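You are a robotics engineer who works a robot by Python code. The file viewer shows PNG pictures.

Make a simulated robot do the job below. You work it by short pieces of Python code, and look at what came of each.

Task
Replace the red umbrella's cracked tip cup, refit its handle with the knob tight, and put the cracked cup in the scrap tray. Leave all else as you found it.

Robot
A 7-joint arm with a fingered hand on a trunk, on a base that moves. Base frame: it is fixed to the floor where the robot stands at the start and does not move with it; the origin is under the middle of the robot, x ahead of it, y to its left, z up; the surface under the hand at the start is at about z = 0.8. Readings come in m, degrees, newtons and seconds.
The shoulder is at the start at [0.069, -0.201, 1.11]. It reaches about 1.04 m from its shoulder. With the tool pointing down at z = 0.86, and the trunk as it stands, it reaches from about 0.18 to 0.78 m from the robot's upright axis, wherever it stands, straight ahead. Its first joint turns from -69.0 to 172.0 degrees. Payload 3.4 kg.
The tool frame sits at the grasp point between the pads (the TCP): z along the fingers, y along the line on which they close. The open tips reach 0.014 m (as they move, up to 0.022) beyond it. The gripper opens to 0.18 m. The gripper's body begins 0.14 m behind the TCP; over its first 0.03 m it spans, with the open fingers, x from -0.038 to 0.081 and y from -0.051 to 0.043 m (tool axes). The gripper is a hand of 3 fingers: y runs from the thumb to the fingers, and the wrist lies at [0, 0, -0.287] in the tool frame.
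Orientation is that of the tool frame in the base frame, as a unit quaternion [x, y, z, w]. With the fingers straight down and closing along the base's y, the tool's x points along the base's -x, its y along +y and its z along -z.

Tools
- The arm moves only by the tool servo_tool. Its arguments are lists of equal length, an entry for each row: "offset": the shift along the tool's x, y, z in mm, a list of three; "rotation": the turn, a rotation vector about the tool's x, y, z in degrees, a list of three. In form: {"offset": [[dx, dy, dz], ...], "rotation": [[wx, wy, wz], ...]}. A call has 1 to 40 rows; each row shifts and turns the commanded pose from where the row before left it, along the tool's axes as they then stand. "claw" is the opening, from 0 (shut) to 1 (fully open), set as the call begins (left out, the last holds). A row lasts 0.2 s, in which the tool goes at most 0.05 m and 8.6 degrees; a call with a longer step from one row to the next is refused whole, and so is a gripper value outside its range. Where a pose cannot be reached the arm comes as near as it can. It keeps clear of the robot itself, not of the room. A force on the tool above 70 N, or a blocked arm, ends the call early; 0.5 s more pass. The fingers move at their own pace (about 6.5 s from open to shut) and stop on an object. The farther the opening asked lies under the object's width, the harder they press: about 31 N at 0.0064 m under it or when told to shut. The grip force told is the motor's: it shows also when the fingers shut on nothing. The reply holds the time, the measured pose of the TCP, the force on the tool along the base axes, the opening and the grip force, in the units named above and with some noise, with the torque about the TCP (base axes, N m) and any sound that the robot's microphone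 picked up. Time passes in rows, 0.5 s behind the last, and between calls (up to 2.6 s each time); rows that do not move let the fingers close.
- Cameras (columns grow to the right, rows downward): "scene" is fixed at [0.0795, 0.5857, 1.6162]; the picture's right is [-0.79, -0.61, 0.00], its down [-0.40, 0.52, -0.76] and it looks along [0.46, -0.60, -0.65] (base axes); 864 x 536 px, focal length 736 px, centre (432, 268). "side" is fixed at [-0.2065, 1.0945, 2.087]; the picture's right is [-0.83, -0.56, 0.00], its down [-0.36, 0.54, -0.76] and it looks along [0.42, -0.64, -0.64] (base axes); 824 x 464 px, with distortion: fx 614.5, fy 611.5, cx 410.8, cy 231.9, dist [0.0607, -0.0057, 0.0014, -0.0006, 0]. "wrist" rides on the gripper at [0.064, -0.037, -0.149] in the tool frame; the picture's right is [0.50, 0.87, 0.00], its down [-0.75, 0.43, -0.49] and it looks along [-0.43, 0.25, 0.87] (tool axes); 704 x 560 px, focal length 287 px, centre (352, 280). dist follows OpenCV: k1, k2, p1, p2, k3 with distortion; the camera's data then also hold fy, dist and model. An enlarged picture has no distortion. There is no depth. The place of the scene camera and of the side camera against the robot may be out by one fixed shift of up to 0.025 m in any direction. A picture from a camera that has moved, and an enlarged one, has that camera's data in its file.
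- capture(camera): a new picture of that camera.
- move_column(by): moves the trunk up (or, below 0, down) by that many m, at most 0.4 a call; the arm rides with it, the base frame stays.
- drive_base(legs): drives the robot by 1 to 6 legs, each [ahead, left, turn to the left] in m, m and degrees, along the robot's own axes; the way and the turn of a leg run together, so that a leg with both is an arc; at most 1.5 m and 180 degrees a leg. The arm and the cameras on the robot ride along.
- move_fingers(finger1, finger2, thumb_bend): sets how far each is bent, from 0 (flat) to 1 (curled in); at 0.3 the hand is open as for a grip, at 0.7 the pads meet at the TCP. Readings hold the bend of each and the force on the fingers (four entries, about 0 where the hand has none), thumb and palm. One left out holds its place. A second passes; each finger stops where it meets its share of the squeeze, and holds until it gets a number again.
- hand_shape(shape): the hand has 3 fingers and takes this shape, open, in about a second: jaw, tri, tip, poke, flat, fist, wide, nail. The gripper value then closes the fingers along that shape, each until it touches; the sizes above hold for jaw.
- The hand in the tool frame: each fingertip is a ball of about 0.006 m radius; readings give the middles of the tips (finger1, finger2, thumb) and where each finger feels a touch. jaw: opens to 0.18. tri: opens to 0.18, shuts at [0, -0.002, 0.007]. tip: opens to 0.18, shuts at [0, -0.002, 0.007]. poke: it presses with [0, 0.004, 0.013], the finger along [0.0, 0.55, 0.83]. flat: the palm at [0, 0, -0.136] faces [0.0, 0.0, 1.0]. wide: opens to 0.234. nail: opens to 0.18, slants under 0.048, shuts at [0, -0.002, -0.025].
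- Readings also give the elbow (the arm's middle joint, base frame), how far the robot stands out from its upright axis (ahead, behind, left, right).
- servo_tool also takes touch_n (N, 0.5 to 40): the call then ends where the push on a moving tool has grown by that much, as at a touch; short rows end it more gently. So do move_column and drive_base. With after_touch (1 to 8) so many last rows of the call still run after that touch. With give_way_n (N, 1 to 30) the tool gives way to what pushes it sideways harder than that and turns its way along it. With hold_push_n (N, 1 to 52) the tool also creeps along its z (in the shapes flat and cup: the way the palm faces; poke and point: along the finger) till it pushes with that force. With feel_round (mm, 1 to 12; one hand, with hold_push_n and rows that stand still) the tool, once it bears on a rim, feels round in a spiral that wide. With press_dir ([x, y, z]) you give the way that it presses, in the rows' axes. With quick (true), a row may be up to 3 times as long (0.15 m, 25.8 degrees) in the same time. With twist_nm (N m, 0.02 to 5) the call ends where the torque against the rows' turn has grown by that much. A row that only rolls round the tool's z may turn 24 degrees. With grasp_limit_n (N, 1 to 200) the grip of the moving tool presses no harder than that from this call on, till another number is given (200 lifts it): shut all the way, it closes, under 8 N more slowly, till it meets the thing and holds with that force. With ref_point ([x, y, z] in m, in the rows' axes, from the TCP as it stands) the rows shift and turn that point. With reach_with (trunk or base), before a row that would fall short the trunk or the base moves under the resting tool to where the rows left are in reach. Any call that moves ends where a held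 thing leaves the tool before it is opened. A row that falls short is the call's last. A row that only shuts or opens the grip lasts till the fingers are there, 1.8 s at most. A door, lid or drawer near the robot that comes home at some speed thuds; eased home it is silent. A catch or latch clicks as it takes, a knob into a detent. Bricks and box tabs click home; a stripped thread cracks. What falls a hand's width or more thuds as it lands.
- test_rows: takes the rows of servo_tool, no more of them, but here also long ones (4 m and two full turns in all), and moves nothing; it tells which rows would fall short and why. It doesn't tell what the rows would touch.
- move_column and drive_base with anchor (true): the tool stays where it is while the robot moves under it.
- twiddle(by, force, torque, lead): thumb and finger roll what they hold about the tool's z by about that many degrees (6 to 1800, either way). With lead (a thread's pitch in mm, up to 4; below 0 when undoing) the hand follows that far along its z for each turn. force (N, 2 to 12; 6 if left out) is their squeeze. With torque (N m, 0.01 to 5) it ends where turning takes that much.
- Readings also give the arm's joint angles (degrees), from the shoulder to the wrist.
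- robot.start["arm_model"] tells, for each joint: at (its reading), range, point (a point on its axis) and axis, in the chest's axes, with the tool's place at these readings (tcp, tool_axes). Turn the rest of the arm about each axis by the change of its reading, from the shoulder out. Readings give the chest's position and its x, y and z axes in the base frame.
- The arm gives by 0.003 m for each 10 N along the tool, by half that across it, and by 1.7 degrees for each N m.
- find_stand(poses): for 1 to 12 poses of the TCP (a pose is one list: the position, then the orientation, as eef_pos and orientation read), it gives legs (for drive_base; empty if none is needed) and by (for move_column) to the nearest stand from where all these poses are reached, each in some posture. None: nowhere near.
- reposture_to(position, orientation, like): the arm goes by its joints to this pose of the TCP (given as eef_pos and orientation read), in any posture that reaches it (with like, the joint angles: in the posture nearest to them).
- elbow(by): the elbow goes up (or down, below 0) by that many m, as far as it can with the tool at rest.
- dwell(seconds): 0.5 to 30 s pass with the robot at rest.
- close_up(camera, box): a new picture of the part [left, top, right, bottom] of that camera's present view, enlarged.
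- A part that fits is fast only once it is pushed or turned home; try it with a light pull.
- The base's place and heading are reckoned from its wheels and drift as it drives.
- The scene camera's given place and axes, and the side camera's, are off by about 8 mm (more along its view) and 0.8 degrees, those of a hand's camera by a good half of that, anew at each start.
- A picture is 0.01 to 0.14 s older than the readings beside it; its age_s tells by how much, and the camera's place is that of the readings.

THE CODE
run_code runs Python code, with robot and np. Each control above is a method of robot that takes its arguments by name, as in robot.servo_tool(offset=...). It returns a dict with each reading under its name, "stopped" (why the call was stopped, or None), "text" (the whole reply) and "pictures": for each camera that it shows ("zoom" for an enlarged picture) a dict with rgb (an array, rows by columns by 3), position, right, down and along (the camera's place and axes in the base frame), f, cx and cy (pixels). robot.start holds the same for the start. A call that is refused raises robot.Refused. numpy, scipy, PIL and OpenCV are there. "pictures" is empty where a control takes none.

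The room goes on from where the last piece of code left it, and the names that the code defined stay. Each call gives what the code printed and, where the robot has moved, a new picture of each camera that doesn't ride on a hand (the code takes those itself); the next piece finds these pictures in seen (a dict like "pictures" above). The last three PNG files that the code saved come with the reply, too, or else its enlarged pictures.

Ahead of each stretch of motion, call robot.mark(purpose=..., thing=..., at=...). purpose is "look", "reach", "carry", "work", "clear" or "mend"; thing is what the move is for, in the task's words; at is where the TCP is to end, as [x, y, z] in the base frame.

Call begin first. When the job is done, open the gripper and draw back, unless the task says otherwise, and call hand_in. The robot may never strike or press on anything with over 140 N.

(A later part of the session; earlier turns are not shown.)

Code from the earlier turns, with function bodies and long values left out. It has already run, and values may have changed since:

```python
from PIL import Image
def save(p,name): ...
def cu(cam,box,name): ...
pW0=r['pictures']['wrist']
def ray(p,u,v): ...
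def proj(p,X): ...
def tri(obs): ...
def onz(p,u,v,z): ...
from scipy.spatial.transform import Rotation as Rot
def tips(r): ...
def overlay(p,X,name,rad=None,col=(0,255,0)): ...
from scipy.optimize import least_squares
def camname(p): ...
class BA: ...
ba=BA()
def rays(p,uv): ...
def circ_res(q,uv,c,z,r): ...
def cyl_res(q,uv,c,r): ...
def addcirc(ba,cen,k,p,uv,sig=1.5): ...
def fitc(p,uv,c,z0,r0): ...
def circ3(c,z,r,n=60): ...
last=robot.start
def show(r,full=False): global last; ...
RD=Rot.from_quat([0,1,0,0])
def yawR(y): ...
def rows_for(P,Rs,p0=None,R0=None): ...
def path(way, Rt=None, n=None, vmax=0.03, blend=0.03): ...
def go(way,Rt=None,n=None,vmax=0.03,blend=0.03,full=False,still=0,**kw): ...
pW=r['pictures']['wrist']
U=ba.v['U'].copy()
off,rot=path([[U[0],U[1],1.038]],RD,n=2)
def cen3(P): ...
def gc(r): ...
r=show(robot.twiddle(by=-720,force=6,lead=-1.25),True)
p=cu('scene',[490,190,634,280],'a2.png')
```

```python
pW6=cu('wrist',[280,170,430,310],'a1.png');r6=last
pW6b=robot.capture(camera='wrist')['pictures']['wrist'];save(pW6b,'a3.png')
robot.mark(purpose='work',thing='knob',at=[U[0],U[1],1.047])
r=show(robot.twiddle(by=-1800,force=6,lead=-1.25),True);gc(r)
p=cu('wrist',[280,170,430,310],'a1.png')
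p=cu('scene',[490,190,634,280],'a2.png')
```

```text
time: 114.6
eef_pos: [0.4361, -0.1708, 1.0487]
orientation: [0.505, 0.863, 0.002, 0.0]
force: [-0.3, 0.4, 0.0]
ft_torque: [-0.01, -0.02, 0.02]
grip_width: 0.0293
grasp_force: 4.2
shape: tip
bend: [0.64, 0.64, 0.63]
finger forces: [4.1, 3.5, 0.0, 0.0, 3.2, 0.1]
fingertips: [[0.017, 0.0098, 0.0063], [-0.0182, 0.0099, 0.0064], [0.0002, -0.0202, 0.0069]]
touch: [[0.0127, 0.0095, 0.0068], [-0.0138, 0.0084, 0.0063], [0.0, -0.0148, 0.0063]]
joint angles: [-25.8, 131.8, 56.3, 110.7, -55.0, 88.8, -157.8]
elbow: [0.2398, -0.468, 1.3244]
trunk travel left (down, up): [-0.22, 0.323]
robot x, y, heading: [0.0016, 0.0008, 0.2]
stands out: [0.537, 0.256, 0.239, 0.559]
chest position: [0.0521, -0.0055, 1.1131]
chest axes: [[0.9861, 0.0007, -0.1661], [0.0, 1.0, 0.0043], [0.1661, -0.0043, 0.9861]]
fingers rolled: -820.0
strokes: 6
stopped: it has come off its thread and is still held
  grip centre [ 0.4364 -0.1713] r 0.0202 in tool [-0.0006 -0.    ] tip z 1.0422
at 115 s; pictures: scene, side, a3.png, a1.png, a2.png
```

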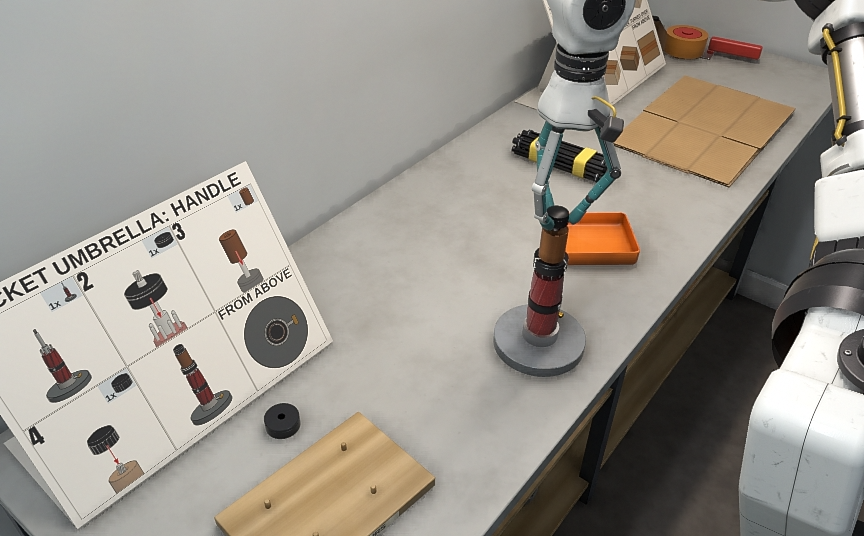

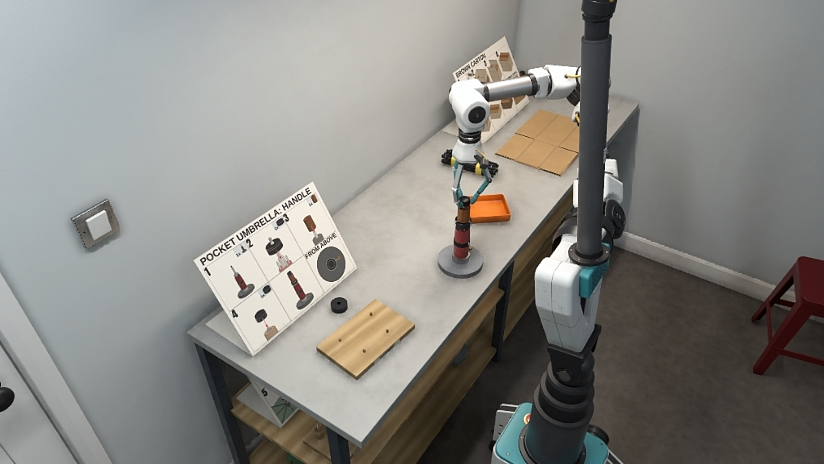

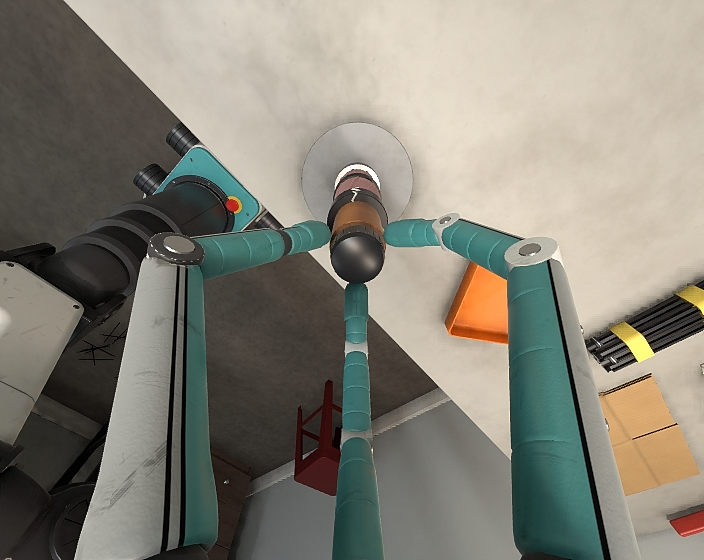

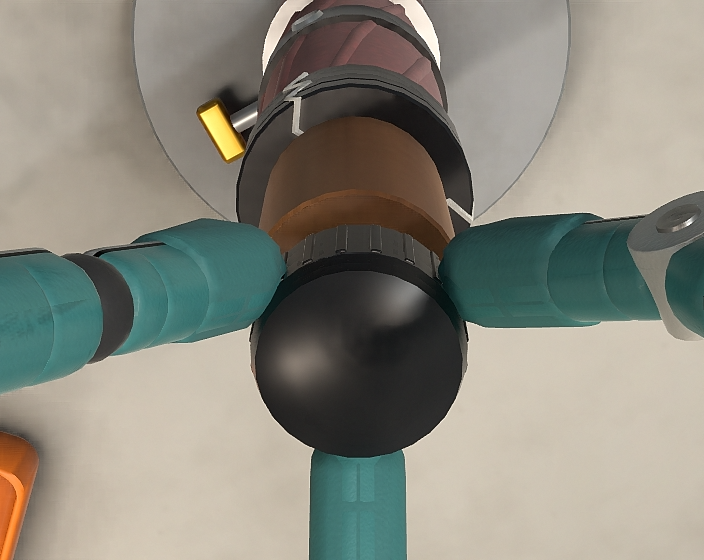

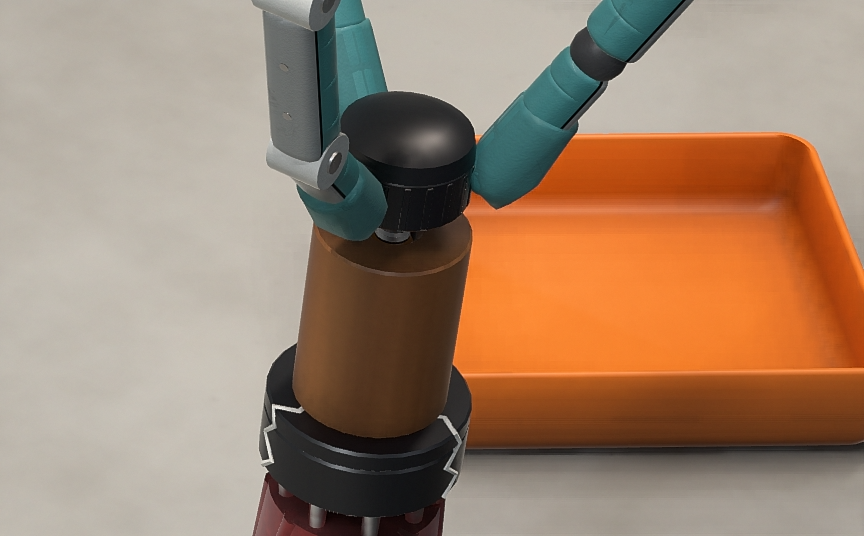

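```python
pK_held=p
RW=yawR(-90)
K=np.array([0.45,0.0])
p0=np.array(last['eef_pos'])
way=[[p0[0],p0[1],1.085],[K[0],K[1],1.085],[K[0],K[1],0.824]]
off,rot=path(way,RW,vmax=0.035,blend=[0.022,0.07])
print(len(off),robot.test_rows(offset=off,rotation=rot)['text'])
robot.mark(purpose='carry',thing='knob',at=[K[0],K[1],0.814])
r=show(robot.servo_tool(offset=off,rotation=rot,claw=0,grasp_limit_n=10));gc(r)
p=cu('wrist',[280,170,430,310],'a1.png')
def cus(X,name,cam='scene',w=144):
    q=ba.cam(seen[cam]);u,v=proj(q,X)[0];h=w*0.62
    return cu(cam,[int(u-w/2),int(v-h/2),int(u+w/2),int(v+h/2)],name)
p=cus([K[0],K[1],0.82],'a2.png')
pSt=cu('scene',[490,190,634,280],'a3.png')
```

```text
20 would fall short: row 9, 10 (row 9: joint 2 at its end (1 is at the shoulder); short by 0.031 m and 2.0 degrees; another posture of the arm reaches the last pose; with reach_with the robot looks for a place from which the rows are in reach)
fingertips at the last pose, as now bent (base frame): [[0.461, 0.016, 0.817], [0.461, -0.019, 0.817], [0.431, -0.001, 0.817]]
t 117.2 stop None pos [0.447, -0.0485, 1.0829] q [0.582, 0.813, 0.004, -0.001] F [0.0, -0.3, -0.9] T [0.05, 0.01, 0.0] w 0.0283 gf 7.0 ff [6.3, 5.9, 0.0, 0.0, 5.7, 0.0] tips [[0.0161, 0.0104, 0.0069], [-0.0182, 0.0099, 0.0064], [-0.0003, -0.0185, 0.007]] j [-46.9, 146.8, 86.6, 100.2, -59.6, 99.2, -130.0]
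  extra {'touch': [[0.013, 0.009, 0.0073], [-0.0143, 0.0089, 0.0072], [-0.0003, -0.014, 0.007]], 'out of reach, approached as far as the arm can': 'row 9 (row 9: joint 2 at its end (1 is at the shoulder); short by 0.032 m and 2.0 degrees)', "joints allow a turn about the tool's z of": [300.0, -40.0]}
  grip centre [ 0.4482 -0.049 ] r 0.0195 in tool [-0.0009  0.001 ] tip z 1.0761
at 117 s; pictures: scene, side, a1.png, a2.png, a3.png
```

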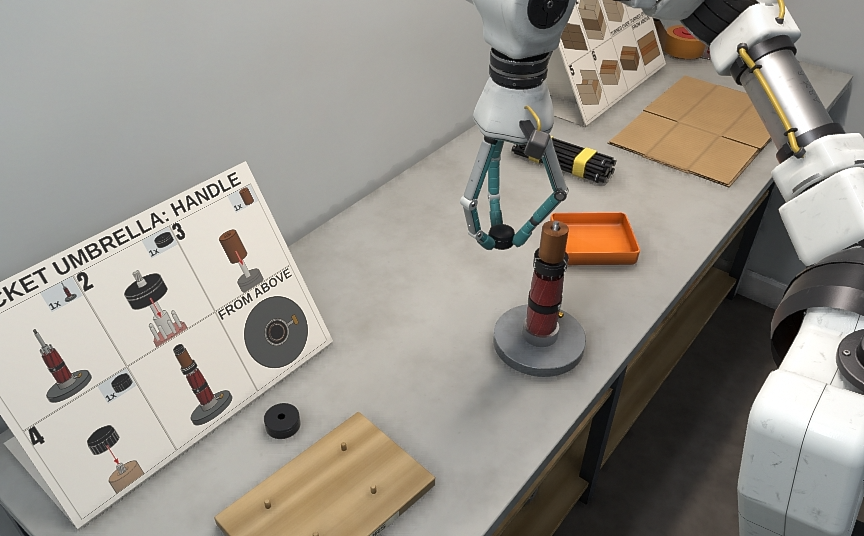

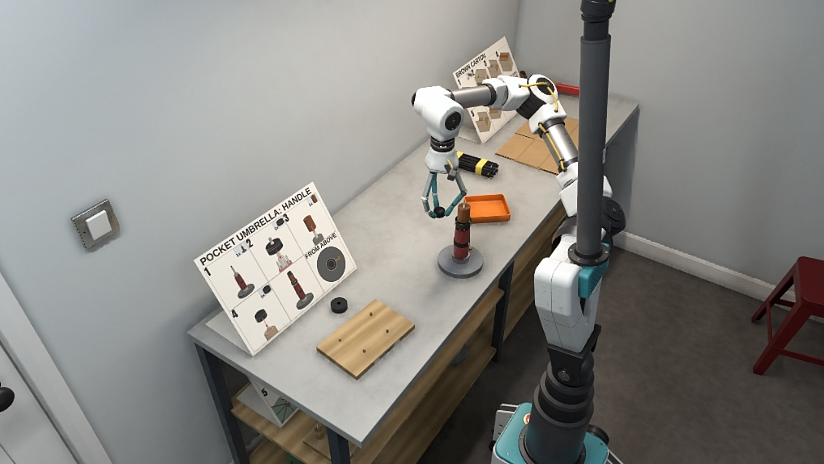

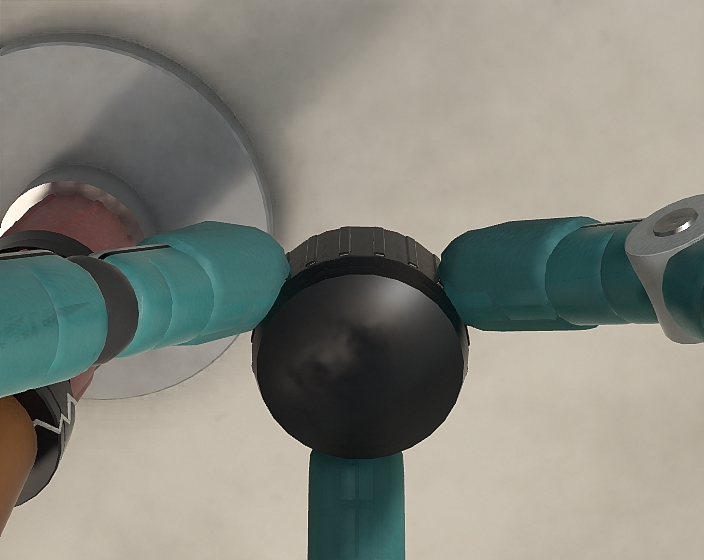

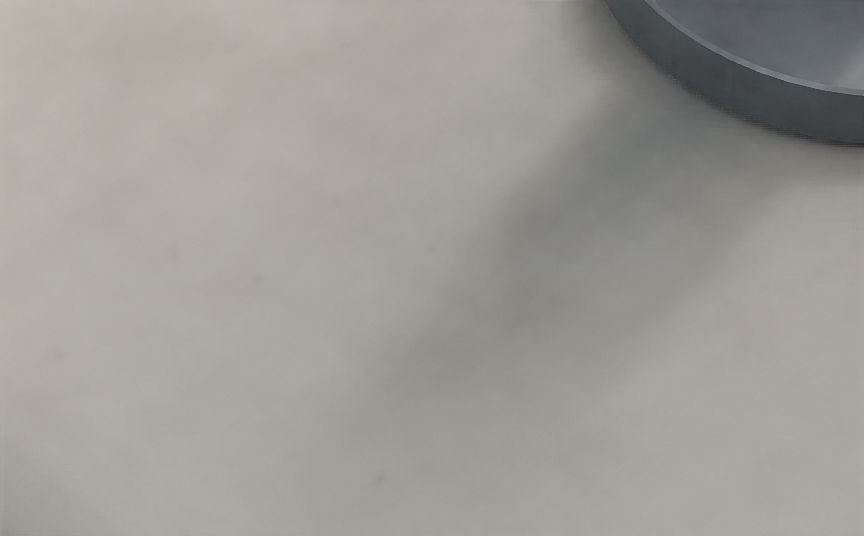

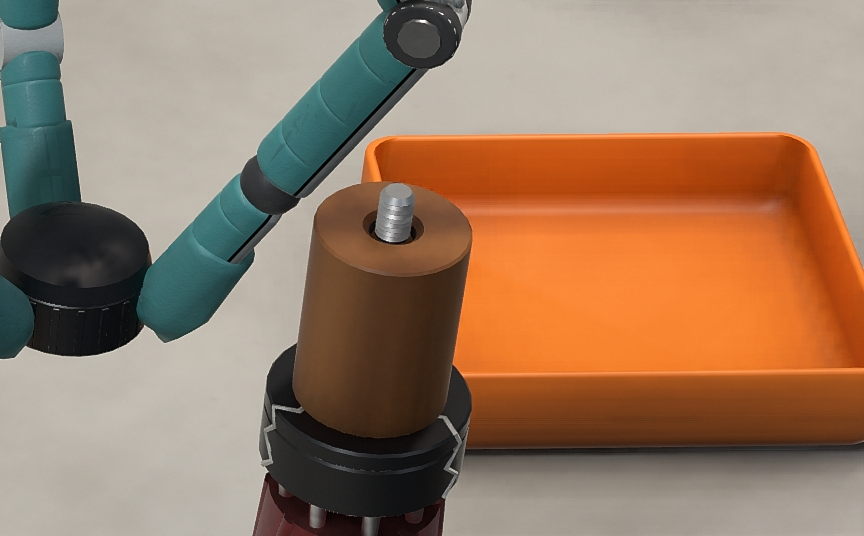

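```python
print(last['text'])
def test(way,Rt=None,n=None,vmax=0.035,blend=0.03):
    off,rot=path(way,Rt,n,vmax,blend);r=robot.test_rows(offset=off,rotation=rot);print(len(off),r['text'].split('\n')[0]);return r
r=test([[K[0],K[1],0.98],[K[0],K[1],0.824]],RW,blend=0.05);print(r)
C=ba.v['cuphole'][:2].copy()
TR=np.array([0.492,-0.446])
q=RW.as_quat().tolist()
poses=[[*U,1.10]+q,[*U,0.97]+q,[*K,0.814]+q,[*C,0.814]+q,[*TR,0.82]+q,[0.55,-0.05,0.83]+q]
print(robot.find_stand(poses=poses)['text'])
```

```text
time: 117.2
eef_pos: [0.447, -0.0485, 1.0829]
orientation: [0.582, 0.813, 0.004, -0.001]
force: [0.0, -0.3, -0.9]
ft_torque: [0.05, 0.01, 0.0]
grip_width: 0.0283
grasp_force: 7.0
shape: tip
bend: [0.64, 0.64, 0.64]
finger forces: [6.3, 5.9, 0.0, 0.0, 5.7, 0.0]
fingertips: [[0.0161, 0.0104, 0.0069], [-0.0182, 0.0099, 0.0064], [-0.0003, -0.0185, 0.007]]
touch: [[0.013, 0.009, 0.0073], [-0.0143, 0.0089, 0.0072], [-0.0003, -0.014, 0.007]]
joint angles: [-46.9, 146.8, 86.6, 100.2, -59.6, 99.2, -130.0]
elbow: [0.3499, -0.3841, 1.2953]
out of reach, approached as far as the arm can: row 9 (row 9: joint 2 at its end (1 is at the shoulder); short by 0.032 m and 2.0 degrees)
joints allow a turn about the tool's z of: [300.0, -40.0]
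trunk travel left (down, up): [-0.22, 0.323]
robot x, y, heading: [0.0016, 0.0007, 0.2]
stands out: [0.557, 0.256, 0.239, 0.459]
chest position: [0.0543, -0.0039, 1.114]
chest axes: [[0.986, 0.0006, -0.1666], [0.0, 1.0, 0.0033], [0.1666, -0.0033, 0.986]]
13 would fall short: row 2, 3, 4, 5, 6 (row 2: joint 2 at its end (1 is at the shoulder); short by 0.008 m and 0.0 degrees; another posture of the arm reaches the last pose; with reach_with the robot looks for a place from which the rows are in reach)
{'stopped': None, 'text': 'would fall short: row 2, 3, 4, 5, 6 (row 2: joint 2 at its end (1 is at the shoulder); short by 0.008 m and 0.0 degrees; another posture of the arm reaches the last pose; with reach_with the robot looks for a place from which the rows are in reach)\nfingertips at the last pose, as now bent (base frame): [[0.458, 0.014, 0.817], [0.458, -0.02, 0.817], [0.429, -0.002, 0.817]]', 'would fall short': 'row 2, 3, 4, 5, 6 (row 2: joint 2 at its end (1 is at the shoulder); short by 0.008 m and 0.0 degrees; another posture of the arm reaches the last pose; with reach_with the robot looks for a place from which the rows are in reach)', 'fingertips at the last pose, as now bent (base frame)': [[0.458, 0.014, 0.817], [0.458, -0.02, 0.817], [0.429, -0.002, 0.817]], 'pictures': {}}
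legs: [[0.075, 0.075, 0.0]]
by: 0.0
at 117 s; pictures: scene, side
```

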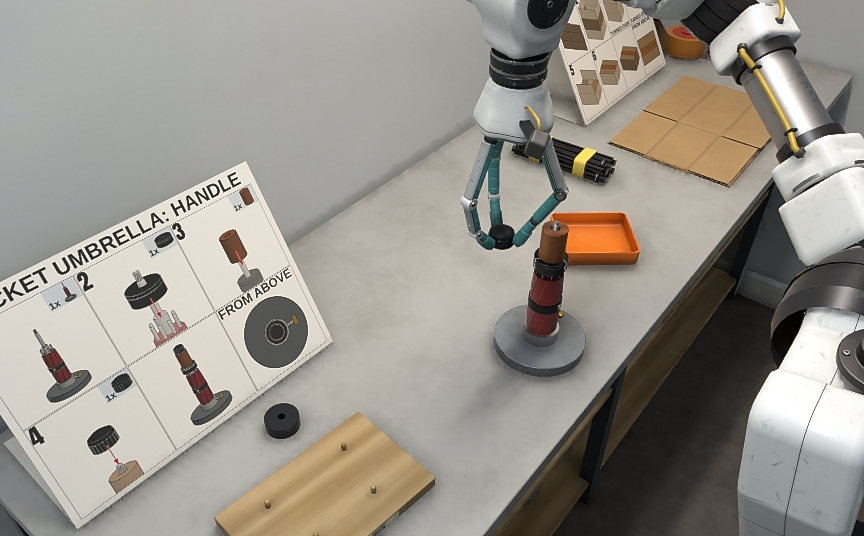

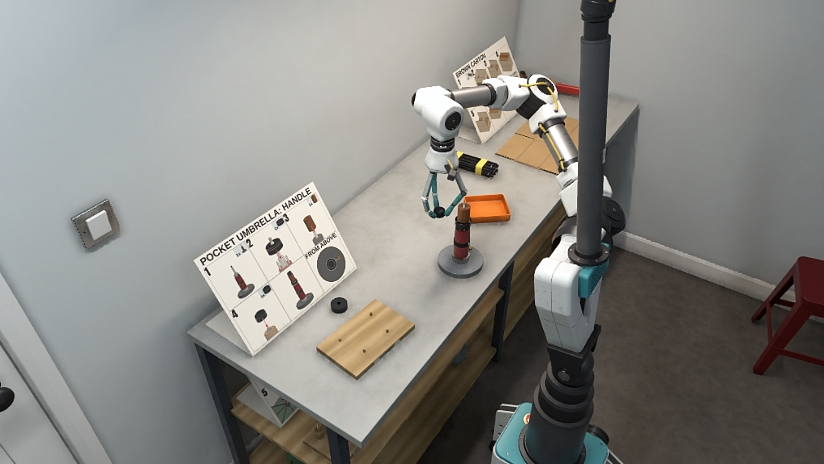

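```python
am=robot.start['arm_model']
AX=np.array(am['axis']);AX/=np.linalg.norm(AX,axis=1)[:,None];PT=np.array(am['point']);AT=np.array(am['at']);RG=np.array(am['range'])
def fk(j,cp,cR):
    R=np.eye(3);t=np.zeros(3);pts=[];axs=[]
    for i in range(7):
        pts.append(R@PT[i]+t);axs.append(R@AX[i])
        Ri=Rot.from_rotvec(AX[i]*np.radians(j[i]-AT[i])).as_matrix()
        t=R@(PT[i]-Ri@PT[i])+t;R=R@Ri
    p=R@np.array(am['tcp'])+t;Rt=R@np.array(am['tool_axes']).T
    return cp+cR@p,cR@Rt,cp+np.array(pts)@cR.T
cp=np.array(last['chest position']);cR=np.array(last['chest axes']).T
p,R,pts=fk(last['joint angles'],cp,cR);print(p,Rot.from_matrix(R).as_quat(),pts.round(3))
def ik(P,Rt,j0,cp,cR,fix=None):
    def F(j):
        p,R,_=fk(j,cp,cR)
        e=[(p-P)*1000,np.degrees((Rt.inv()*Rot.from_matrix(R)).as_rotvec())*5,(j-j0)*0.001]
        if fix: e.append([j[fix[0]]-fix[1]])
        return np.concatenate(e)
    r=least_squares(F,j0,method='lm');return r.x,np.linalg.norm(r.fun[:6])
def scan(P,Rt,cp,cR):
    j=np.array(last['joint angles']);out=[]
    for j3 in range(110,-20,-10):
        j,e=ik(np.array(P),Rt,j,cp,cR,(2,j3))
        m=np.minimum(j-RG[:,0],RG[:,1]-j)
        if e<1 and m.min()>-8: out.append((j3,round(m.min()),int(m.argmin())+1,j.round().astype(int).tolist(),fk(j,cp,cR)[2][3].round(2).tolist()))
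    return out
for n,P in [('K',[*K,.814]),('C',[*C,.814]),('U',[*U,1.09]),('TR',[*TR,.82]),('far',[0.62,-0.2,.814])]:
    print(n);[print('  ',o) for o in scan(P,RW,cp,cR)]
```

```text
[ 0.4460863  -0.04444656  1.08627274] [5.82462683e-01 8.12848571e-01 3.74420603e-03 6.35644187e-04] [[ 0.071 -0.125  1.112]
 [ 0.071 -0.2    1.112]
 [ 0.152 -0.263  1.165]
 [ 0.355 -0.384  1.298]
 [ 0.42  -0.292  1.333]
 [ 0.445 -0.046  1.373]
 [ 0.445 -0.046  1.319]]
K
   (80, -7, 1, [-73, 152, 80, 109, -86, 82, -100], [0.42, -0.35, 1.15])
   (70, -7, 2, [-65, 154, 70, 109, -81, 73, -101], [0.42, -0.34, 1.2])
C
U
   (110, -2, 6, [-64, 132, 110, 105, -69, 117, -116], [0.34, -0.47, 1.2])
   (100, 3, 6, [-56, 130, 100, 105, -66, 112, -118], [0.32, -0.47, 1.23])
   (90, 7, 6, [-48, 129, 90, 105, -63, 108, -121], [0.3, -0.48, 1.25])
   (80, 12, 6, [-41, 129, 80, 106, -60, 103, -124], [0.28, -0.48, 1.28])
   (70, 16, 6, [-33, 130, 70, 106, -57, 99, -127], [0.26, -0.47, 1.3])
   (60, 15, 2, [-25, 132, 60, 106, -53, 94, -130], [0.24, -0.47, 1.33])
   (50, 12, 2, [-18, 135, 50, 107, -49, 90, -134], [0.22, -0.46, 1.36])
   (40, 9, 2, [-11, 138, 40, 108, -45, 85, -139], [0.2, -0.44, 1.39])
   (30, 3, 2, [-5, 144, 30, 108, -39, 80, -145], [0.18, -0.41, 1.42])
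   (20, -4, 2, [1, 151, 20, 110, -31, 75, -153], [0.15, -0.38, 1.45])
TR
   (80, -6, 1, [-72, 99, 80, 97, -89, 88, -164], [0.16, -0.58, 1.12])
   (70, 2, 1, [-64, 99, 70, 97, -88, 86, -164], [0.16, -0.58, 1.13])
   (60, 8, 7, [-55, 100, 60, 97, -86, 85, -164], [0.16, -0.57, 1.14])
   (50, 8, 7, [-46, 101, 50, 97, -85, 83, -164], [0.16, -0.57, 1.15])
   (40, 7, 7, [-38, 102, 40, 97, -83, 81, -165], [0.16, -0.57, 1.16])
   (30, 7, 7, [-31, 104, 30, 98, -80, 78, -165], [0.16, -0.57, 1.18])
   (20, 6, 7, [-24, 108, 20, 98, -77, 73, -166], [0.17, -0.56, 1.2])
   (10, 4, 7, [-20, 113, 10, 98, -71, 67, -168], [0.18, -0.55, 1.23])
   (0, 1, 7, [-17, 121, 0, 99, -63, 59, -171], [0.19, -0.53, 1.28])
   (-10, -7, 7, [-17, 131, -10, 100, -51, 50, -179], [0.21, -0.49, 1.32])
far
   (70, -3, 1, [-69, 136, 70, 84, -80, 79, -142], [0.37, -0.44, 1.16])
   (60, 3, 1, [-63, 138, 60, 85, -74, 74, -143], [0.37, -0.44, 1.19])
   (50, 6, 2, [-57, 141, 50, 85, -68, 69, -145], [0.37, -0.42, 1.22])
   (40, 2, 2, [-51, 145, 40, 86, -61, 63, -148], [0.37, -0.41, 1.25])
   (30, -2, 2, [-47, 149, 30, 87, -52, 57, -152], [0.37, -0.38, 1.28])
at 117 s; pictures: none, as the robot has not moved
```

```python
import time
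def rotm(a,t):
    Kx=np.array([[0,-a[2],a[1]],[a[2],0,-a[0]],[-a[1],a[0],0]]);return np.eye(3)+np.sin(t)[:,None,None]*Kx+(1-np.cos(t))[:,None,None]*(Kx@Kx)
TA=np.array(am['tool_axes']).T;TC=np.array(am['tcp'])
def fkb(J):
    N=len(J);R=np.tile(np.eye(3),(N,1,1));t=np.zeros((N,3));pts=[];axs=[]
    for i in range(7):
        pts.append(R@PT[i]+t);axs.append(R@AX[i]);Ri=rotm(AX[i],np.radians(J[:,i]-AT[i]))
        t=np.einsum('nij,nj->ni',R,PT[i]-Ri@PT[i])+t;R=R@Ri
    return R@TC+t,R@TA,np.stack(pts,1),np.stack(axs,1)
def ikb(P,Rt,J):
    J=J.copy();fr=[0,1,3,4,5,6]
    for it in range(25):
        p,R,pts,axs=fkb(J)
        e=np.concatenate([P-p,0.3*Rot.from_matrix(Rt@R.transpose(0,2,1)).as_rotvec()],1)
        Jm=np.concatenate([np.cross(axs,p[:,None]-pts),0.3*axs],2).transpose(0,2,1)[:,:,fr]
        dq=np.linalg.solve(Jm.transpose(0,2,1)@Jm+1e-5*np.eye(6),(Jm.transpose(0,2,1)@e[...,None]))[...,0]
        dq*=np.minimum(1,0.4/np.abs(dq).max(1,keepdims=True));J[:,fr]+=np.degrees(dq)
    return J,np.linalg.norm(e,axis=1),pts
q=ba.cam(pW);print('edge',onz(q,283,0,.798),onz(q,698,311,.798))
print('casters',[onz(q,*uv,0.05).round(3) for uv in [(378,62),(452,122),(420,20),(530,95)]])
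targets={'Uhi':[*U,1.10],'Ulo':[*U,.97],'K':[0.45,-0.02,.814],'H':[0.56,-0.06,.84],'C':[*C,.814],'Cm':[0.52,-0.02,1.07],'TR':[*TR,.82]}
j3s=np.arange(-40,111,10.)
def evalstand(bx,by,h,dz,yaw=-60):
    Rb=Rot.from_euler('z',h,degrees=True).as_matrix();c=Rb@cp+[bx,by,dz];Rc=Rb@cR
    P=np.repeat(np.array([Rc.T@(np.array(t)-c) for t in targets.values()]),len(j3s),0)
    J=np.tile([-35,120,50,95,-70,75,-130.],(len(P),1));J[:,2]=np.tile(j3s,len(targets));J[:,0]=-0.7*J[:,2]
    J,e,pts=ikb(P,Rc.T@yawR(yaw).as_matrix(),J)
    m=np.minimum(J-RG[:,0],RG[:,1]-J)[:,:6].min(1);m[e>1e-3]=-99;m=m.reshape(len(targets),-1)
    b=m.argmax(1);return m.max(1),J.reshape(len(targets),-1,7)[np.arange(len(b)),b],(pts@Rc.T+c).reshape(len(targets),-1,7,3)[np.arange(len(b)),b]
res=[];t0=time.time()
for bx in (-0.05,0,0.04):
  for by in (0,0.1,0.15,0.2,0.25,0.3):
    for h in (0,10,20,30,40):
      for dz in (0,0.1):
        m,J,_=evalstand(bx,by,h,dz);res.append((m.min().round(),bx,by,h,dz,m.round().tolist()))
res.sort(reverse=True);print(time.time()-t0)
for x in res[:25]:print(x)
print([x for x in res if x[3]==0][:5])
```

```text
edge [ 0.31547122 -0.33471067  0.798     ] [0.32658224 0.48021803 0.798     ]
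casters [array([ 0.196, -0.223,  0.05 ]), array([0.21, 0.1 , 0.05]), array([ 0.042, -0.166,  0.05 ]), array([0.012, 0.279, 0.05 ])]
4.77566123008728
(np.float64(11.0), -0.05, 0.3, 10, 0.1, [14.0, 32.0, 36.0, 24.0, 11.0, 29.0, 27.0])
(np.float64(10.0), -0.05, 0.15, 20, 0.1, [16.0, 12.0, 26.0, 27.0, 10.0, 28.0, 11.0])
(np.float64(10.0), -0.05, 0, 20, 0.1, [27.0, 22.0, 10.0, 11.0, 11.0, 18.0, 23.0])
(np.float64(9.0), -0.05, 0.3, 0, 0.1, [27.0, 37.0, 18.0, 13.0, 9.0, 22.0, 21.0])
(np.float64(9.0), -0.05, 0.25, 10, 0.1, [22.0, 27.0, 26.0, 23.0, 9.0, 27.0, 34.0])
(np.float64(9.0), -0.05, 0.25, 0, 0.1, [26.0, 37.0, 15.0, 11.0, 9.0, 20.0, 26.0])
(np.float64(9.0), -0.05, 0.2, 10, 0.1, [26.0, 26.0, 21.0, 17.0, 9.0, 26.0, 39.0])
(np.float64(9.0), -0.05, 0.2, 0, 0.1, [25.0, 35.0, 9.0, 9.0, 9.0, 14.0, 26.0])
(np.float64(9.0), -0.05, 0.1, 10, 0.1, [26.0, 29.0, 10.0, 10.0, 9.0, 17.0, 48.0])
(np.float64(8.0), -0.05, 0.15, 10, 0.1, [27.0, 31.0, 17.0, 16.0, 8.0, 23.0, 44.0])
(np.float64(7.0), 0.04, 0.25, 10, 0, [13.0, 12.0, 15.0, 36.0, 7.0, 21.0, 17.0])
(np.float64(7.0), 0, 0.3, 10, 0.1, [7.0, 8.0, 27.0, 33.0, 9.0, 30.0, 41.0])
(np.float64(7.0), 0, 0.25, 10, 0.1, [11.0, 14.0, 25.0, 28.0, 7.0, 29.0, 48.0])
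(np.float64(7.0), -0.05, 0.2, 20, 0.1, [7.0, 9.0, 27.0, 34.0, 11.0, 30.0, 8.0])
(np.float64(6.0), 0, 0.3, 0, 0.1, [24.0, 38.0, 25.0, 16.0, 6.0, 25.0, 29.0])
(np.float64(6.0), 0, 0.2, 10, 0.1, [7.0, 13.0, 23.0, 23.0, 6.0, 28.0, 39.0])
(np.float64(6.0), 0, 0.15, 20, 0, [14.0, 23.0, 15.0, 35.0, 6.0, 23.0, 10.0])
(np.float64(6.0), 0, 0.1, 20, 0.1, [7.0, 10.0, 18.0, 27.0, 6.0, 28.0, 19.0])
(np.float64(6.0), 0, 0, 20, 0.1, [20.0, 13.0, 10.0, 13.0, 6.0, 20.0, 11.0])
(np.float64(6.0), -0.05, 0.3, 10, 0, [16.0, 19.0, 33.0, 32.0, 6.0, 22.0, 35.0])
(np.float64(6.0), -0.05, 0.15, 0, 0.1, [25.0, 31.0, 6.0, 6.0, 10.0, 10.0, 26.0])
(np.float64(5.0), 0, 0.25, 0, 0.1, [27.0, 35.0, 17.0, 16.0, 5.0, 24.0, 30.0])
(np.float64(5.0), 0, 0.15, 10, 0.1, [27.0, 23.0, 18.0, 19.0, 5.0, 25.0, 38.0])
(np.float64(5.0), 0, 0.1, 10, 0.1, [25.0, 20.0, 10.0, 13.0, 5.0, 20.0, 41.0])
(np.float64(4.0), 0.04, 0.3, 0, 0.1, [20.0, 27.0, 25.0, 22.0, 4.0, 27.0, 33.0])
[(np.float64(9.0), -0.05, 0.3, 0, 0.1, [27.0, 37.0, 18.0, 13.0, 9.0, 22.0, 21.0]), (np.float64(9.0), -0.05, 0.25, 0, 0.1, [26.0, 37.0, 15.0, 11.0, 9.0, 20.0, 26.0]), (np.float64(9.0), -0.05, 0.2, 0, 0.1, [25.0, 35.0, 9.0, 9.0, 9.0, 14.0, 26.0]), (np.float64(6.0), 0, 0.3, 0, 0.1, [24.0, 38.0, 25.0, 16.0, 6.0, 25.0, 29.0]), (np.float64(6.0), -0.05, 0.15, 0, 0.1, [25.0, 31.0, 6.0, 6.0, 10.0, 10.0, 26.0])]
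at 117 s; pictures: none, as the robot has not moved
```

```python
for yaw in (-90,-60,0,30):
    q=yawR(yaw).as_quat().tolist()
    print(yaw,robot.find_stand(poses=[[*C,0.814]+q])['text'].replace('\n',' '),robot.find_stand(poses=[[*t]+q for t in targets.values()])['text'].replace('\n',' '))
off,rot=rows_for([[*C,.814]],[RW]);print(robot.test_rows(offset=off,rotation=rot)['text'])
for s in [(0,0.25,0,0.1),(-0.03,0.25,10,0.1),(0,0.2,20,0),(-0.05,0.1,20,0.05),(0,0.3,10,0)]:
    m,J,pts=evalstand(*s,yaw=-90);print(s)
    for k,a,b,c in zip(targets,m,J,pts):print('  ',k,round(a),b.round().astype(int),c[3].round(2))
```

```text
-90 legs: [[0.075, 0.075, 0.0]] by: 0.0 legs: [[0.075, 0.075, 0.0]] by: 0.0
-60 legs: [[0.075, 0.075, 0.0]] by: 0.0 legs: [[0.075, 0.075, 0.0]] by: 0.0
0 legs: [[0.075, 0.075, 0.0]] by: 0.0 legs: [[0.075, 0.075, 0.0]] by: 0.0
30 legs: [[0.075, 0.075, 0.0]] by: 0.0 legs: [[0.075, 0.075, 0.0]] by: 0.0
would fall short: row 1 (row 1: joint 2 at its end (1 is at the shoulder); short by 0.398 m and 19.0 degrees; another posture of the arm reaches the last pose; with reach_with the robot looks for a place from which the rows are in reach)
fingertips at the last pose, as now bent (base frame): [[0.642, 0.197, 0.806], [0.642, 0.163, 0.806], [0.613, 0.181, 0.806]]
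(0, 0.25, 0, 0.1)
   Uhi 27 [  11  120    0  104  -60   84 -168] [ 0.1  -0.28  1.41]
   Ulo 35 [   2  109    0  109  -75   77 -162] [ 0.12 -0.31  1.33]
   K 17 [ -49  125   30  114  -85   53 -132] [ 0.28 -0.26  1.31]
   H 16 [ -50  131   30   94  -69   55 -152] [ 0.31 -0.23  1.32]
   C 5 [  61   18  -40   78 -136  110 -145] [ 0.38 -0.05  1.  ]
   Cm 24 [ -42  122   60  100  -70   91 -143] [ 0.26 -0.26  1.34]
   TR 30 [  49   77  -40   55  -99   85 -206] [ 0.16 -0.32  1.14]
(-0.03, 0.25, 10, 0.1)
   Uhi 25 [  33  117  -20  102  -65   90 -168] [ 0.1  -0.28  1.37]
   Ulo 32 [  45  106  -40  108  -79   83 -163] [ 0.11 -0.31  1.3 ]
   K 28 [  40   77  -40  115 -104   87 -137] [ 0.21 -0.29  1.13]
   H 25 [ -41  121   20   94  -70   56 -154] [ 0.31 -0.22  1.32]
   C 8 [  61   31  -40   79 -129  107 -142] [ 0.38 -0.06  1.02]
   Cm 29 [ -17  117   30  101  -66   86 -147] [ 0.24 -0.24  1.37]
   TR 45 [ -21   95    0   52  -67   69 -211] [ 0.18 -0.3   1.22]
(0, 0.2, 20, 0)
   Uhi 13 [  49  134  -30  105  -54   97 -168] [ 0.1  -0.28  1.33]
   Ulo -3 [ -61   71  100  115  -83  118 -152] [ 0.18 -0.35  1.09]
   K 16 [ -40   84   50  128  -93   93 -126] [ 0.27 -0.33  1.08]
   H 36 [   1  103    0  108  -80   78 -142] [ 0.31 -0.3   1.19]
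   C 11 [ -55  134   50   91  -72   70 -124] [ 0.47 -0.12  1.22]
   Cm 20 [  13  120   10  105  -57   95 -142] [ 0.27 -0.27  1.31]
   TR 13 [ -53   66   80   72 -105  101 -203] [ 0.16 -0.34  1.05]
(-0.05, 0.1, 20, 0.05)
   Uhi 21 [  32  120  -10  110  -59   94 -148] [ 0.16 -0.39  1.35]
   Ulo 25 [  46  105  -30  118  -76   90 -140] [ 0.19 -0.43  1.25]
   K 25 [ -40  117   30  119  -85   62 -114] [ 0.35 -0.32  1.27]
   H 26 [ -40  118   30  100  -75   65 -135] [ 0.36 -0.32  1.27]
   C 5 [  68   26  -40   73 -130  110 -133] [ 0.43 -0.1   1.  ]
   Cm 25 [ -21  122   40  101  -62   90 -131] [ 0.32 -0.31  1.34]
   TR 17 [ -38   68   60   82 -106   98 -188] [ 0.14 -0.43  1.07]
(0, 0.3, 10, 0)
   Uhi -11 [  45   98    0   91  -81  126 -169] [ 0.16 -0.26  1.18]
   Ulo 13 [  29  134  -40  105  -51   70 -186] [ 0.1  -0.18  1.36]
   K 24 [  46   94  -40  120  -89   85 -143] [ 0.19 -0.26  1.13]
   H 38 [ -21  107   20   98  -77   77 -157] [ 0.25 -0.23  1.2 ]
   C 10 [ -56  136   50   88  -70   69 -135] [ 0.42 -0.08  1.22]
   Cm 22 [   6  125   10   97  -55   91 -159] [ 0.2  -0.19  1.33]
   TR 35 [  16   99  -30   47  -67   80 -218] [ 0.2  -0.26  1.16]
at 117 s; pictures: scene, side
```

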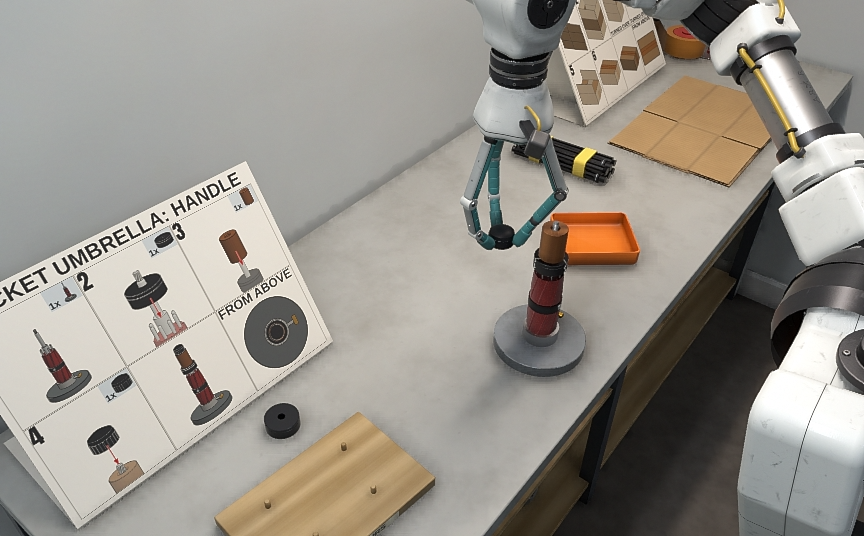

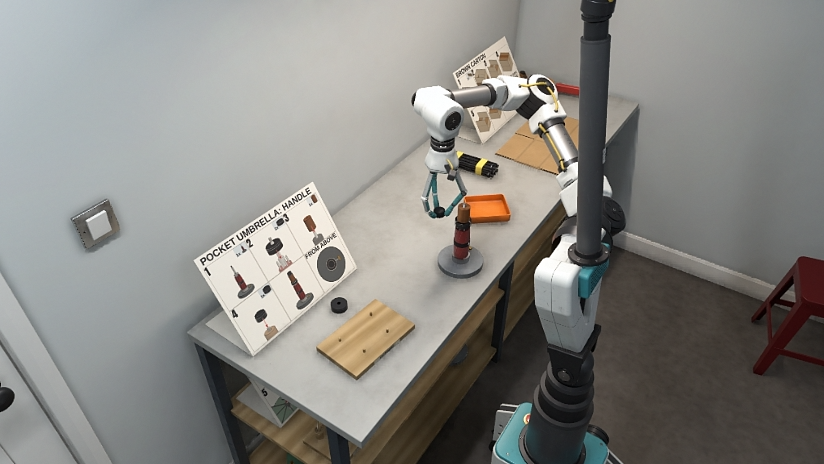

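```python
def iksw(P,Rt,J,sw):
    J=J.copy();S=PT[1]
    W=P-Rt[:,2]*0.287;n=W-S;n/=np.linalg.norm(n,axis=1)[:,None]
    up=np.array([0,0,1.])-n*n[:,2:3];up/=np.linalg.norm(up,axis=1)[:,None];rt=np.cross(n,up)
    nn=-np.sin(sw)[:,None]*up+np.cos(sw)[:,None]*rt
    for it in range(40):
        p,R,pts,axs=fkb(J)
        e=np.concatenate([P-p,0.3*Rot.from_matrix(Rt@R.transpose(0,2,1)).as_rotvec(),-((pts[:,3]-S)*nn).sum(1)[:,None]],1)
        je=(np.cross(axs,pts[:,3][:,None]-pts)*nn[:,None]).sum(2);je[:,3:]=0
        Jm=np.concatenate([np.cross(axs,p[:,None]-pts),0.3*axs,je[...,None]],2).transpose(0,2,1)
        dq=np.linalg.solve(Jm.transpose(0,2,1)@Jm+1e-5*np.eye(7),(Jm.transpose(0,2,1)@e[...,None]))[...,0]
        dq*=np.minimum(1,0.15/np.abs(dq).max(1,keepdims=True));J+=np.degrees(dq)
    return J,np.linalg.norm(e,axis=1),pts
sws=np.radians(np.arange(25,86,5.))
def evalstand(bx,by,h,dz,yaw=-90):
    Rb=Rot.from_euler('z',h,degrees=True).as_matrix();c=Rb@cp+[bx,by,dz];Rc=Rb@cR
    P=np.repeat(np.array([Rc.T@(np.array(t)-c) for t in targets.values()]),len(sws),0)
    J=np.tile([-25,130,30,95,-65,75,-140.],(len(P),1))
    J,e,pts=iksw(P,Rc.T@yawR(yaw).as_matrix(),J,np.tile(sws,len(targets)))
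    m=np.minimum(J-RG[:,0],RG[:,1]-J)[:,:6].min(1);m[(e>1e-3)|(J[:,1]<95)]=-99;m=m.reshape(len(targets),-1)
    b=m.argmax(1);return m.max(1),J.reshape(len(targets),-1,7)[np.arange(len(b)),b],(pts@Rc.T+c).reshape(len(targets),-1,7,3)[np.arange(len(b)),b]
targets['Cm2']=[0.60,0.13,0.98]
res=[]
for bx in (-0.06,-0.03,0,0.03):
  for by in (0.1,0.15,0.2,0.25,0.3,0.35):
    for h in (0,10,15,20,25,30):
        m,J,_=evalstand(bx,by,h,0);res.append((float(m.min().round()),bx,by,h,m.round().tolist()))
res.sort(reverse=True)
for x in res[:20]:print(x)
for h in (0,10,15):print([x for x in res if x[3]==h][:3])
im=Image.fromarray(pW0['rgb']).crop((360,0,600,180)).resize((960,720),Image.LANCZOS);im.save('a1.png')
```

```text
(17.0, -0.03, 0.35, 15, [17.0, 26.0, 31.0, 40.0, 17.0, 22.0, 26.0, 25.0])
(16.0, 0.03, 0.35, 10, [16.0, 25.0, 23.0, 39.0, 16.0, 22.0, 39.0, 25.0])
(16.0, 0, 0.35, 15, [16.0, 23.0, 27.0, 39.0, 20.0, 21.0, 36.0, 27.0])
(16.0, -0.03, 0.35, 20, [16.0, 21.0, 30.0, 39.0, 24.0, 21.0, 27.0, 28.0])
(16.0, -0.06, 0.3, 20, [16.0, 25.0, 31.0, 40.0, 16.0, 22.0, 38.0, 25.0])
(15.0, 0, 0.3, 15, [17.0, 24.0, 23.0, 39.0, 15.0, 22.0, 41.0, 24.0])
(15.0, -0.03, 0.3, 20, [15.0, 21.0, 26.0, 39.0, 19.0, 21.0, 41.0, 26.0])
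(14.0, 0, 0.35, 10, [18.0, 26.0, 28.0, 39.0, 14.0, 23.0, 34.0, 24.0])
(14.0, -0.03, 0.25, 20, [16.0, 23.0, 23.0, 39.0, 14.0, 22.0, 39.0, 24.0])
(14.0, -0.06, 0.3, 25, [14.0, 19.0, 29.0, 38.0, 23.0, 21.0, 38.0, 28.0])
(14.0, -0.06, 0.25, 25, [14.0, 20.0, 26.0, 39.0, 17.0, 21.0, 38.0, 26.0])
(13.0, 0.03, 0.35, 15, [13.0, 19.0, 22.0, 38.0, 23.0, 22.0, 39.0, 28.0])
(13.0, 0.03, 0.3, 15, [13.0, 20.0, 18.0, 38.0, 18.0, 22.0, 39.0, 26.0])
(13.0, 0.03, 0.25, 15, [14.0, 21.0, 15.0, 35.0, 13.0, 22.0, 37.0, 24.0])
(13.0, -0.03, 0.3, 15, [17.0, 26.0, 27.0, 39.0, 13.0, 23.0, 41.0, 24.0])
(13.0, -0.06, 0.2, 25, [15.0, 22.0, 24.0, 39.0, 13.0, 22.0, 36.0, 24.0])
(12.0, 0.03, 0.3, 10, [17.0, 26.0, 20.0, 39.0, 12.0, 23.0, 41.0, 23.0])
(12.0, 0, 0.35, 20, [12.0, 17.0, 25.0, 38.0, 26.0, 21.0, 36.0, 29.0])
(12.0, 0, 0.25, 20, [12.0, 19.0, 18.0, 39.0, 16.0, 21.0, 36.0, 25.0])
(12.0, 0, 0.2, 20, [14.0, 21.0, 16.0, 36.0, 12.0, 22.0, 33.0, 23.0])
[(5.0, 0.03, 0.35, 0, [19.0, 29.0, 28.0, 31.0, 5.0, 22.0, 26.0, 15.0]), (3.0, 0, 0.35, 0, [20.0, 29.0, 32.0, 27.0, 3.0, 21.0, 15.0, 13.0]), (1.0, 0.03, 0.3, 0, [19.0, 29.0, 24.0, 29.0, 1.0, 22.0, 40.0, 11.0])]
[(16.0, 0.03, 0.35, 10, [16.0, 25.0, 23.0, 39.0, 16.0, 22.0, 39.0, 25.0]), (14.0, 0, 0.35, 10, [18.0, 26.0, 28.0, 39.0, 14.0, 23.0, 34.0, 24.0]), (12.0, 0.03, 0.3, 10, [17.0, 26.0, 20.0, 39.0, 12.0, 23.0, 41.0, 23.0])]
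[(17.0, -0.03, 0.35, 15, [17.0, 26.0, 31.0, 40.0, 17.0, 22.0, 26.0, 25.0]), (16.0, 0, 0.35, 15, [16.0, 23.0, 27.0, 39.0, 20.0, 21.0, 36.0, 27.0]), (15.0, 0, 0.3, 15, [17.0, 24.0, 23.0, 39.0, 15.0, 22.0, 41.0, 24.0])]
at 117 s; pictures: a1.png
```

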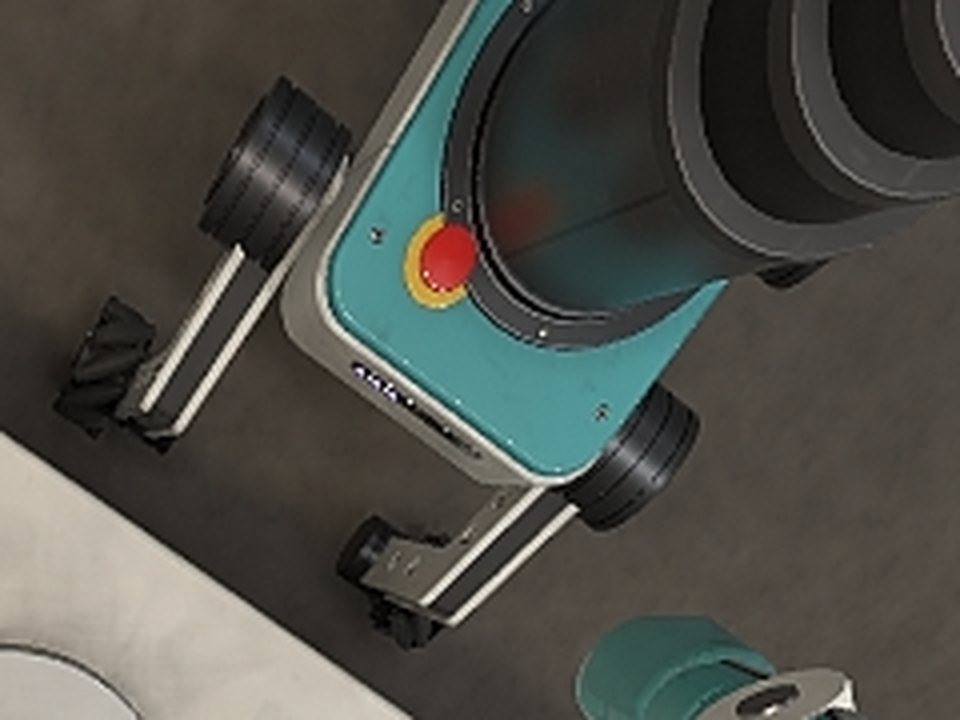

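```python
pStW=robot.capture(camera='wrist')['pictures']['wrist']
robot.mark(purpose='carry',thing='knob',at=last['eef_pos'])
r=show(robot.drive_base(legs=[[0.0,0.315,17]],anchor=True),True)
pW7=robot.capture(camera='wrist')['pictures']['wrist'];save(pW7,'a1.png')
K=np.array([0.45,-0.02])
r=test([[K[0],K[1],0.99],[K[0],K[1],0.824]],yawR(-60),blend=0.05)
```

```text
time: 124.2
eef_pos: [0.4501, -0.0479, 1.083]
orientation: [0.576, 0.817, 0.002, 0.0]
force: [0.4, 0.1, 0.2]
ft_torque: [-0.02, -0.01, 0.0]
grip_width: 0.0275
grasp_force: 7.2
shape: tip
bend: [0.64, 0.64, 0.64]
finger forces: [6.9, 6.7, 0.0, 0.0, 5.3, 0.1]
fingertips: [[0.0173, 0.01, 0.0071], [-0.0179, 0.0097, 0.0076], [-0.0003, -0.0185, 0.007]]
touch: [[0.0133, 0.0093, 0.007], [-0.0145, 0.009, 0.007], [-0.0001, -0.0157, 0.0074]]
joint angles: [33.2, 104.1, 4.4, 98.7, -71.3, 115.3, -171.6]
elbow: [0.1836, -0.2237, 1.2133]
trunk travel left (down, up): [-0.219, 0.323]
robot x, y, heading: [-0.0487, 0.3073, 17.3]
stands out: [0.427, 0.271, 0.263, 0.65]
chest position: [0.0041, 0.3157, 1.1134]
chest axes: [[0.9401, 0.2982, -0.1653], [-0.3014, 0.9535, 0.006], [0.1594, 0.0442, 0.9862]]
12 would fall short: row 8, 9, 10 (row 8: joint 7 at its end (1 is at the shoulder); short by 0.029 m and 1.0 degrees; another posture of the arm reaches the last pose; with reach_with the robot looks for a place from which the rows are in reach)
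at 124 s; pictures: scene, side, a1.png
```

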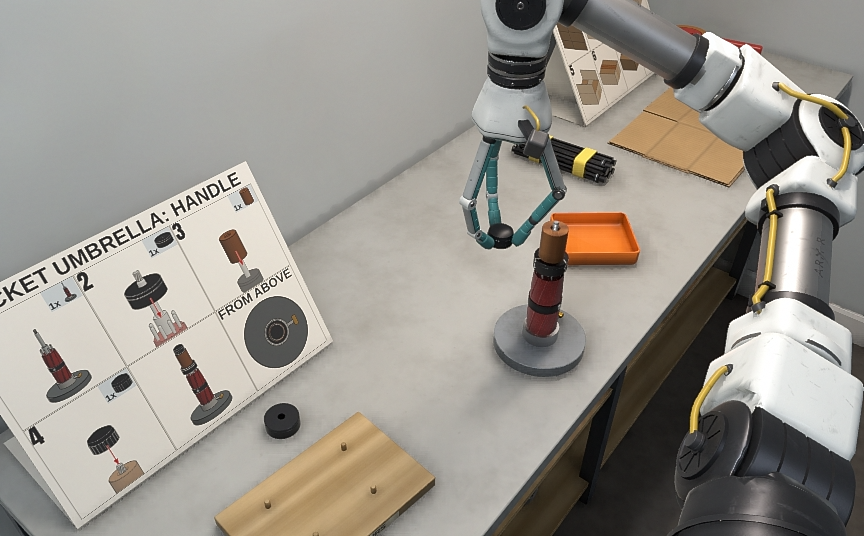

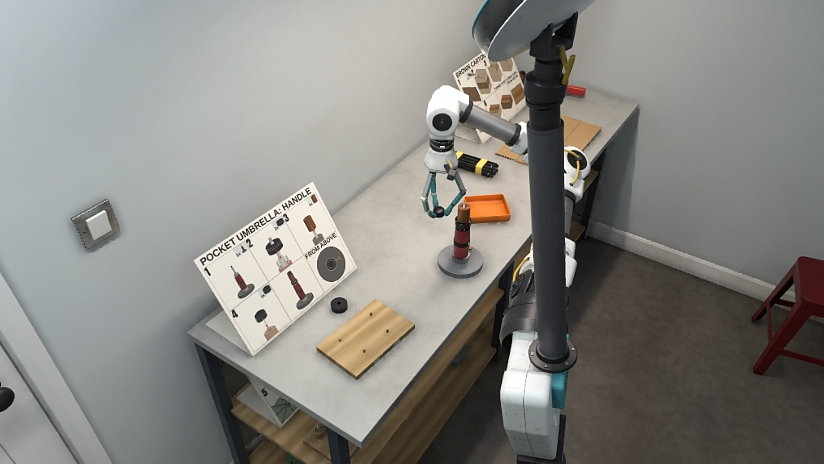

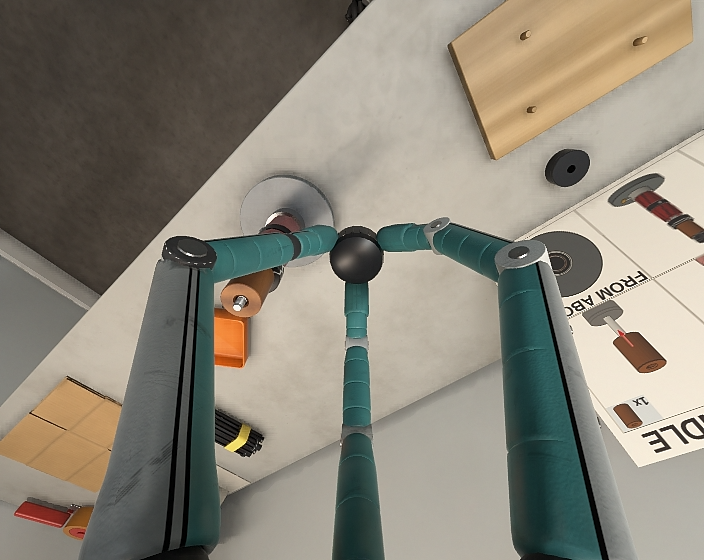

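```python
r7=last
pW8=cu('wrist',[190,230,310,330],'a1.png')
pW9=cu('wrist',[440,20,660,195],'a2.png')
print(proj(ba.cam(pW9),np.array([ba.v[k] for k in ('cuphole','peg0','peg1','peg3','bc0','bc1')])).round(1))
print('stud top',fitc(pSt,[(383,190),(412,192),(398,183),(397,199)],U,1.033,.004))
print('handle hole',fitc(pSt,[(363,226),(424,230),(393,245)],U,1.022,.006))
print('handle top',fitc(pSt,[(315,222),(471,232),(390,274)],U,1.022,.018))
print(proj(ba.cam(pW8),np.array([[*U,1.033],[*U,1.0225]])))
r=test([[K[0],K[1],0.99],[K[0],K[1],0.824]],yawR(-140),blend=0.05)
```

```text
[[ 416.3  474.6]
 [ 296.   284.2]
 [ 277.1   40.7]
 [ 563.6 -162.1]
 [ 174.7  445.8]
 [  30.6   69.1]]
stud top (array([1.0327, 0.0032]), array([-0.6,  0.2,  0.2,  0.4]))
handle hole (array([1.0227, 0.007 ]), array([ 0.9, -0.6, -0.4]))
handle top (array([1.0224, 0.0177]), array([ 0.5, -0.4, -0.2]))
[[265.834243   427.25217474]
 [289.93970229 389.36158886]]
14 every row is in reach
at 124 s; pictures: scene, side, a1.png, a2.png
```

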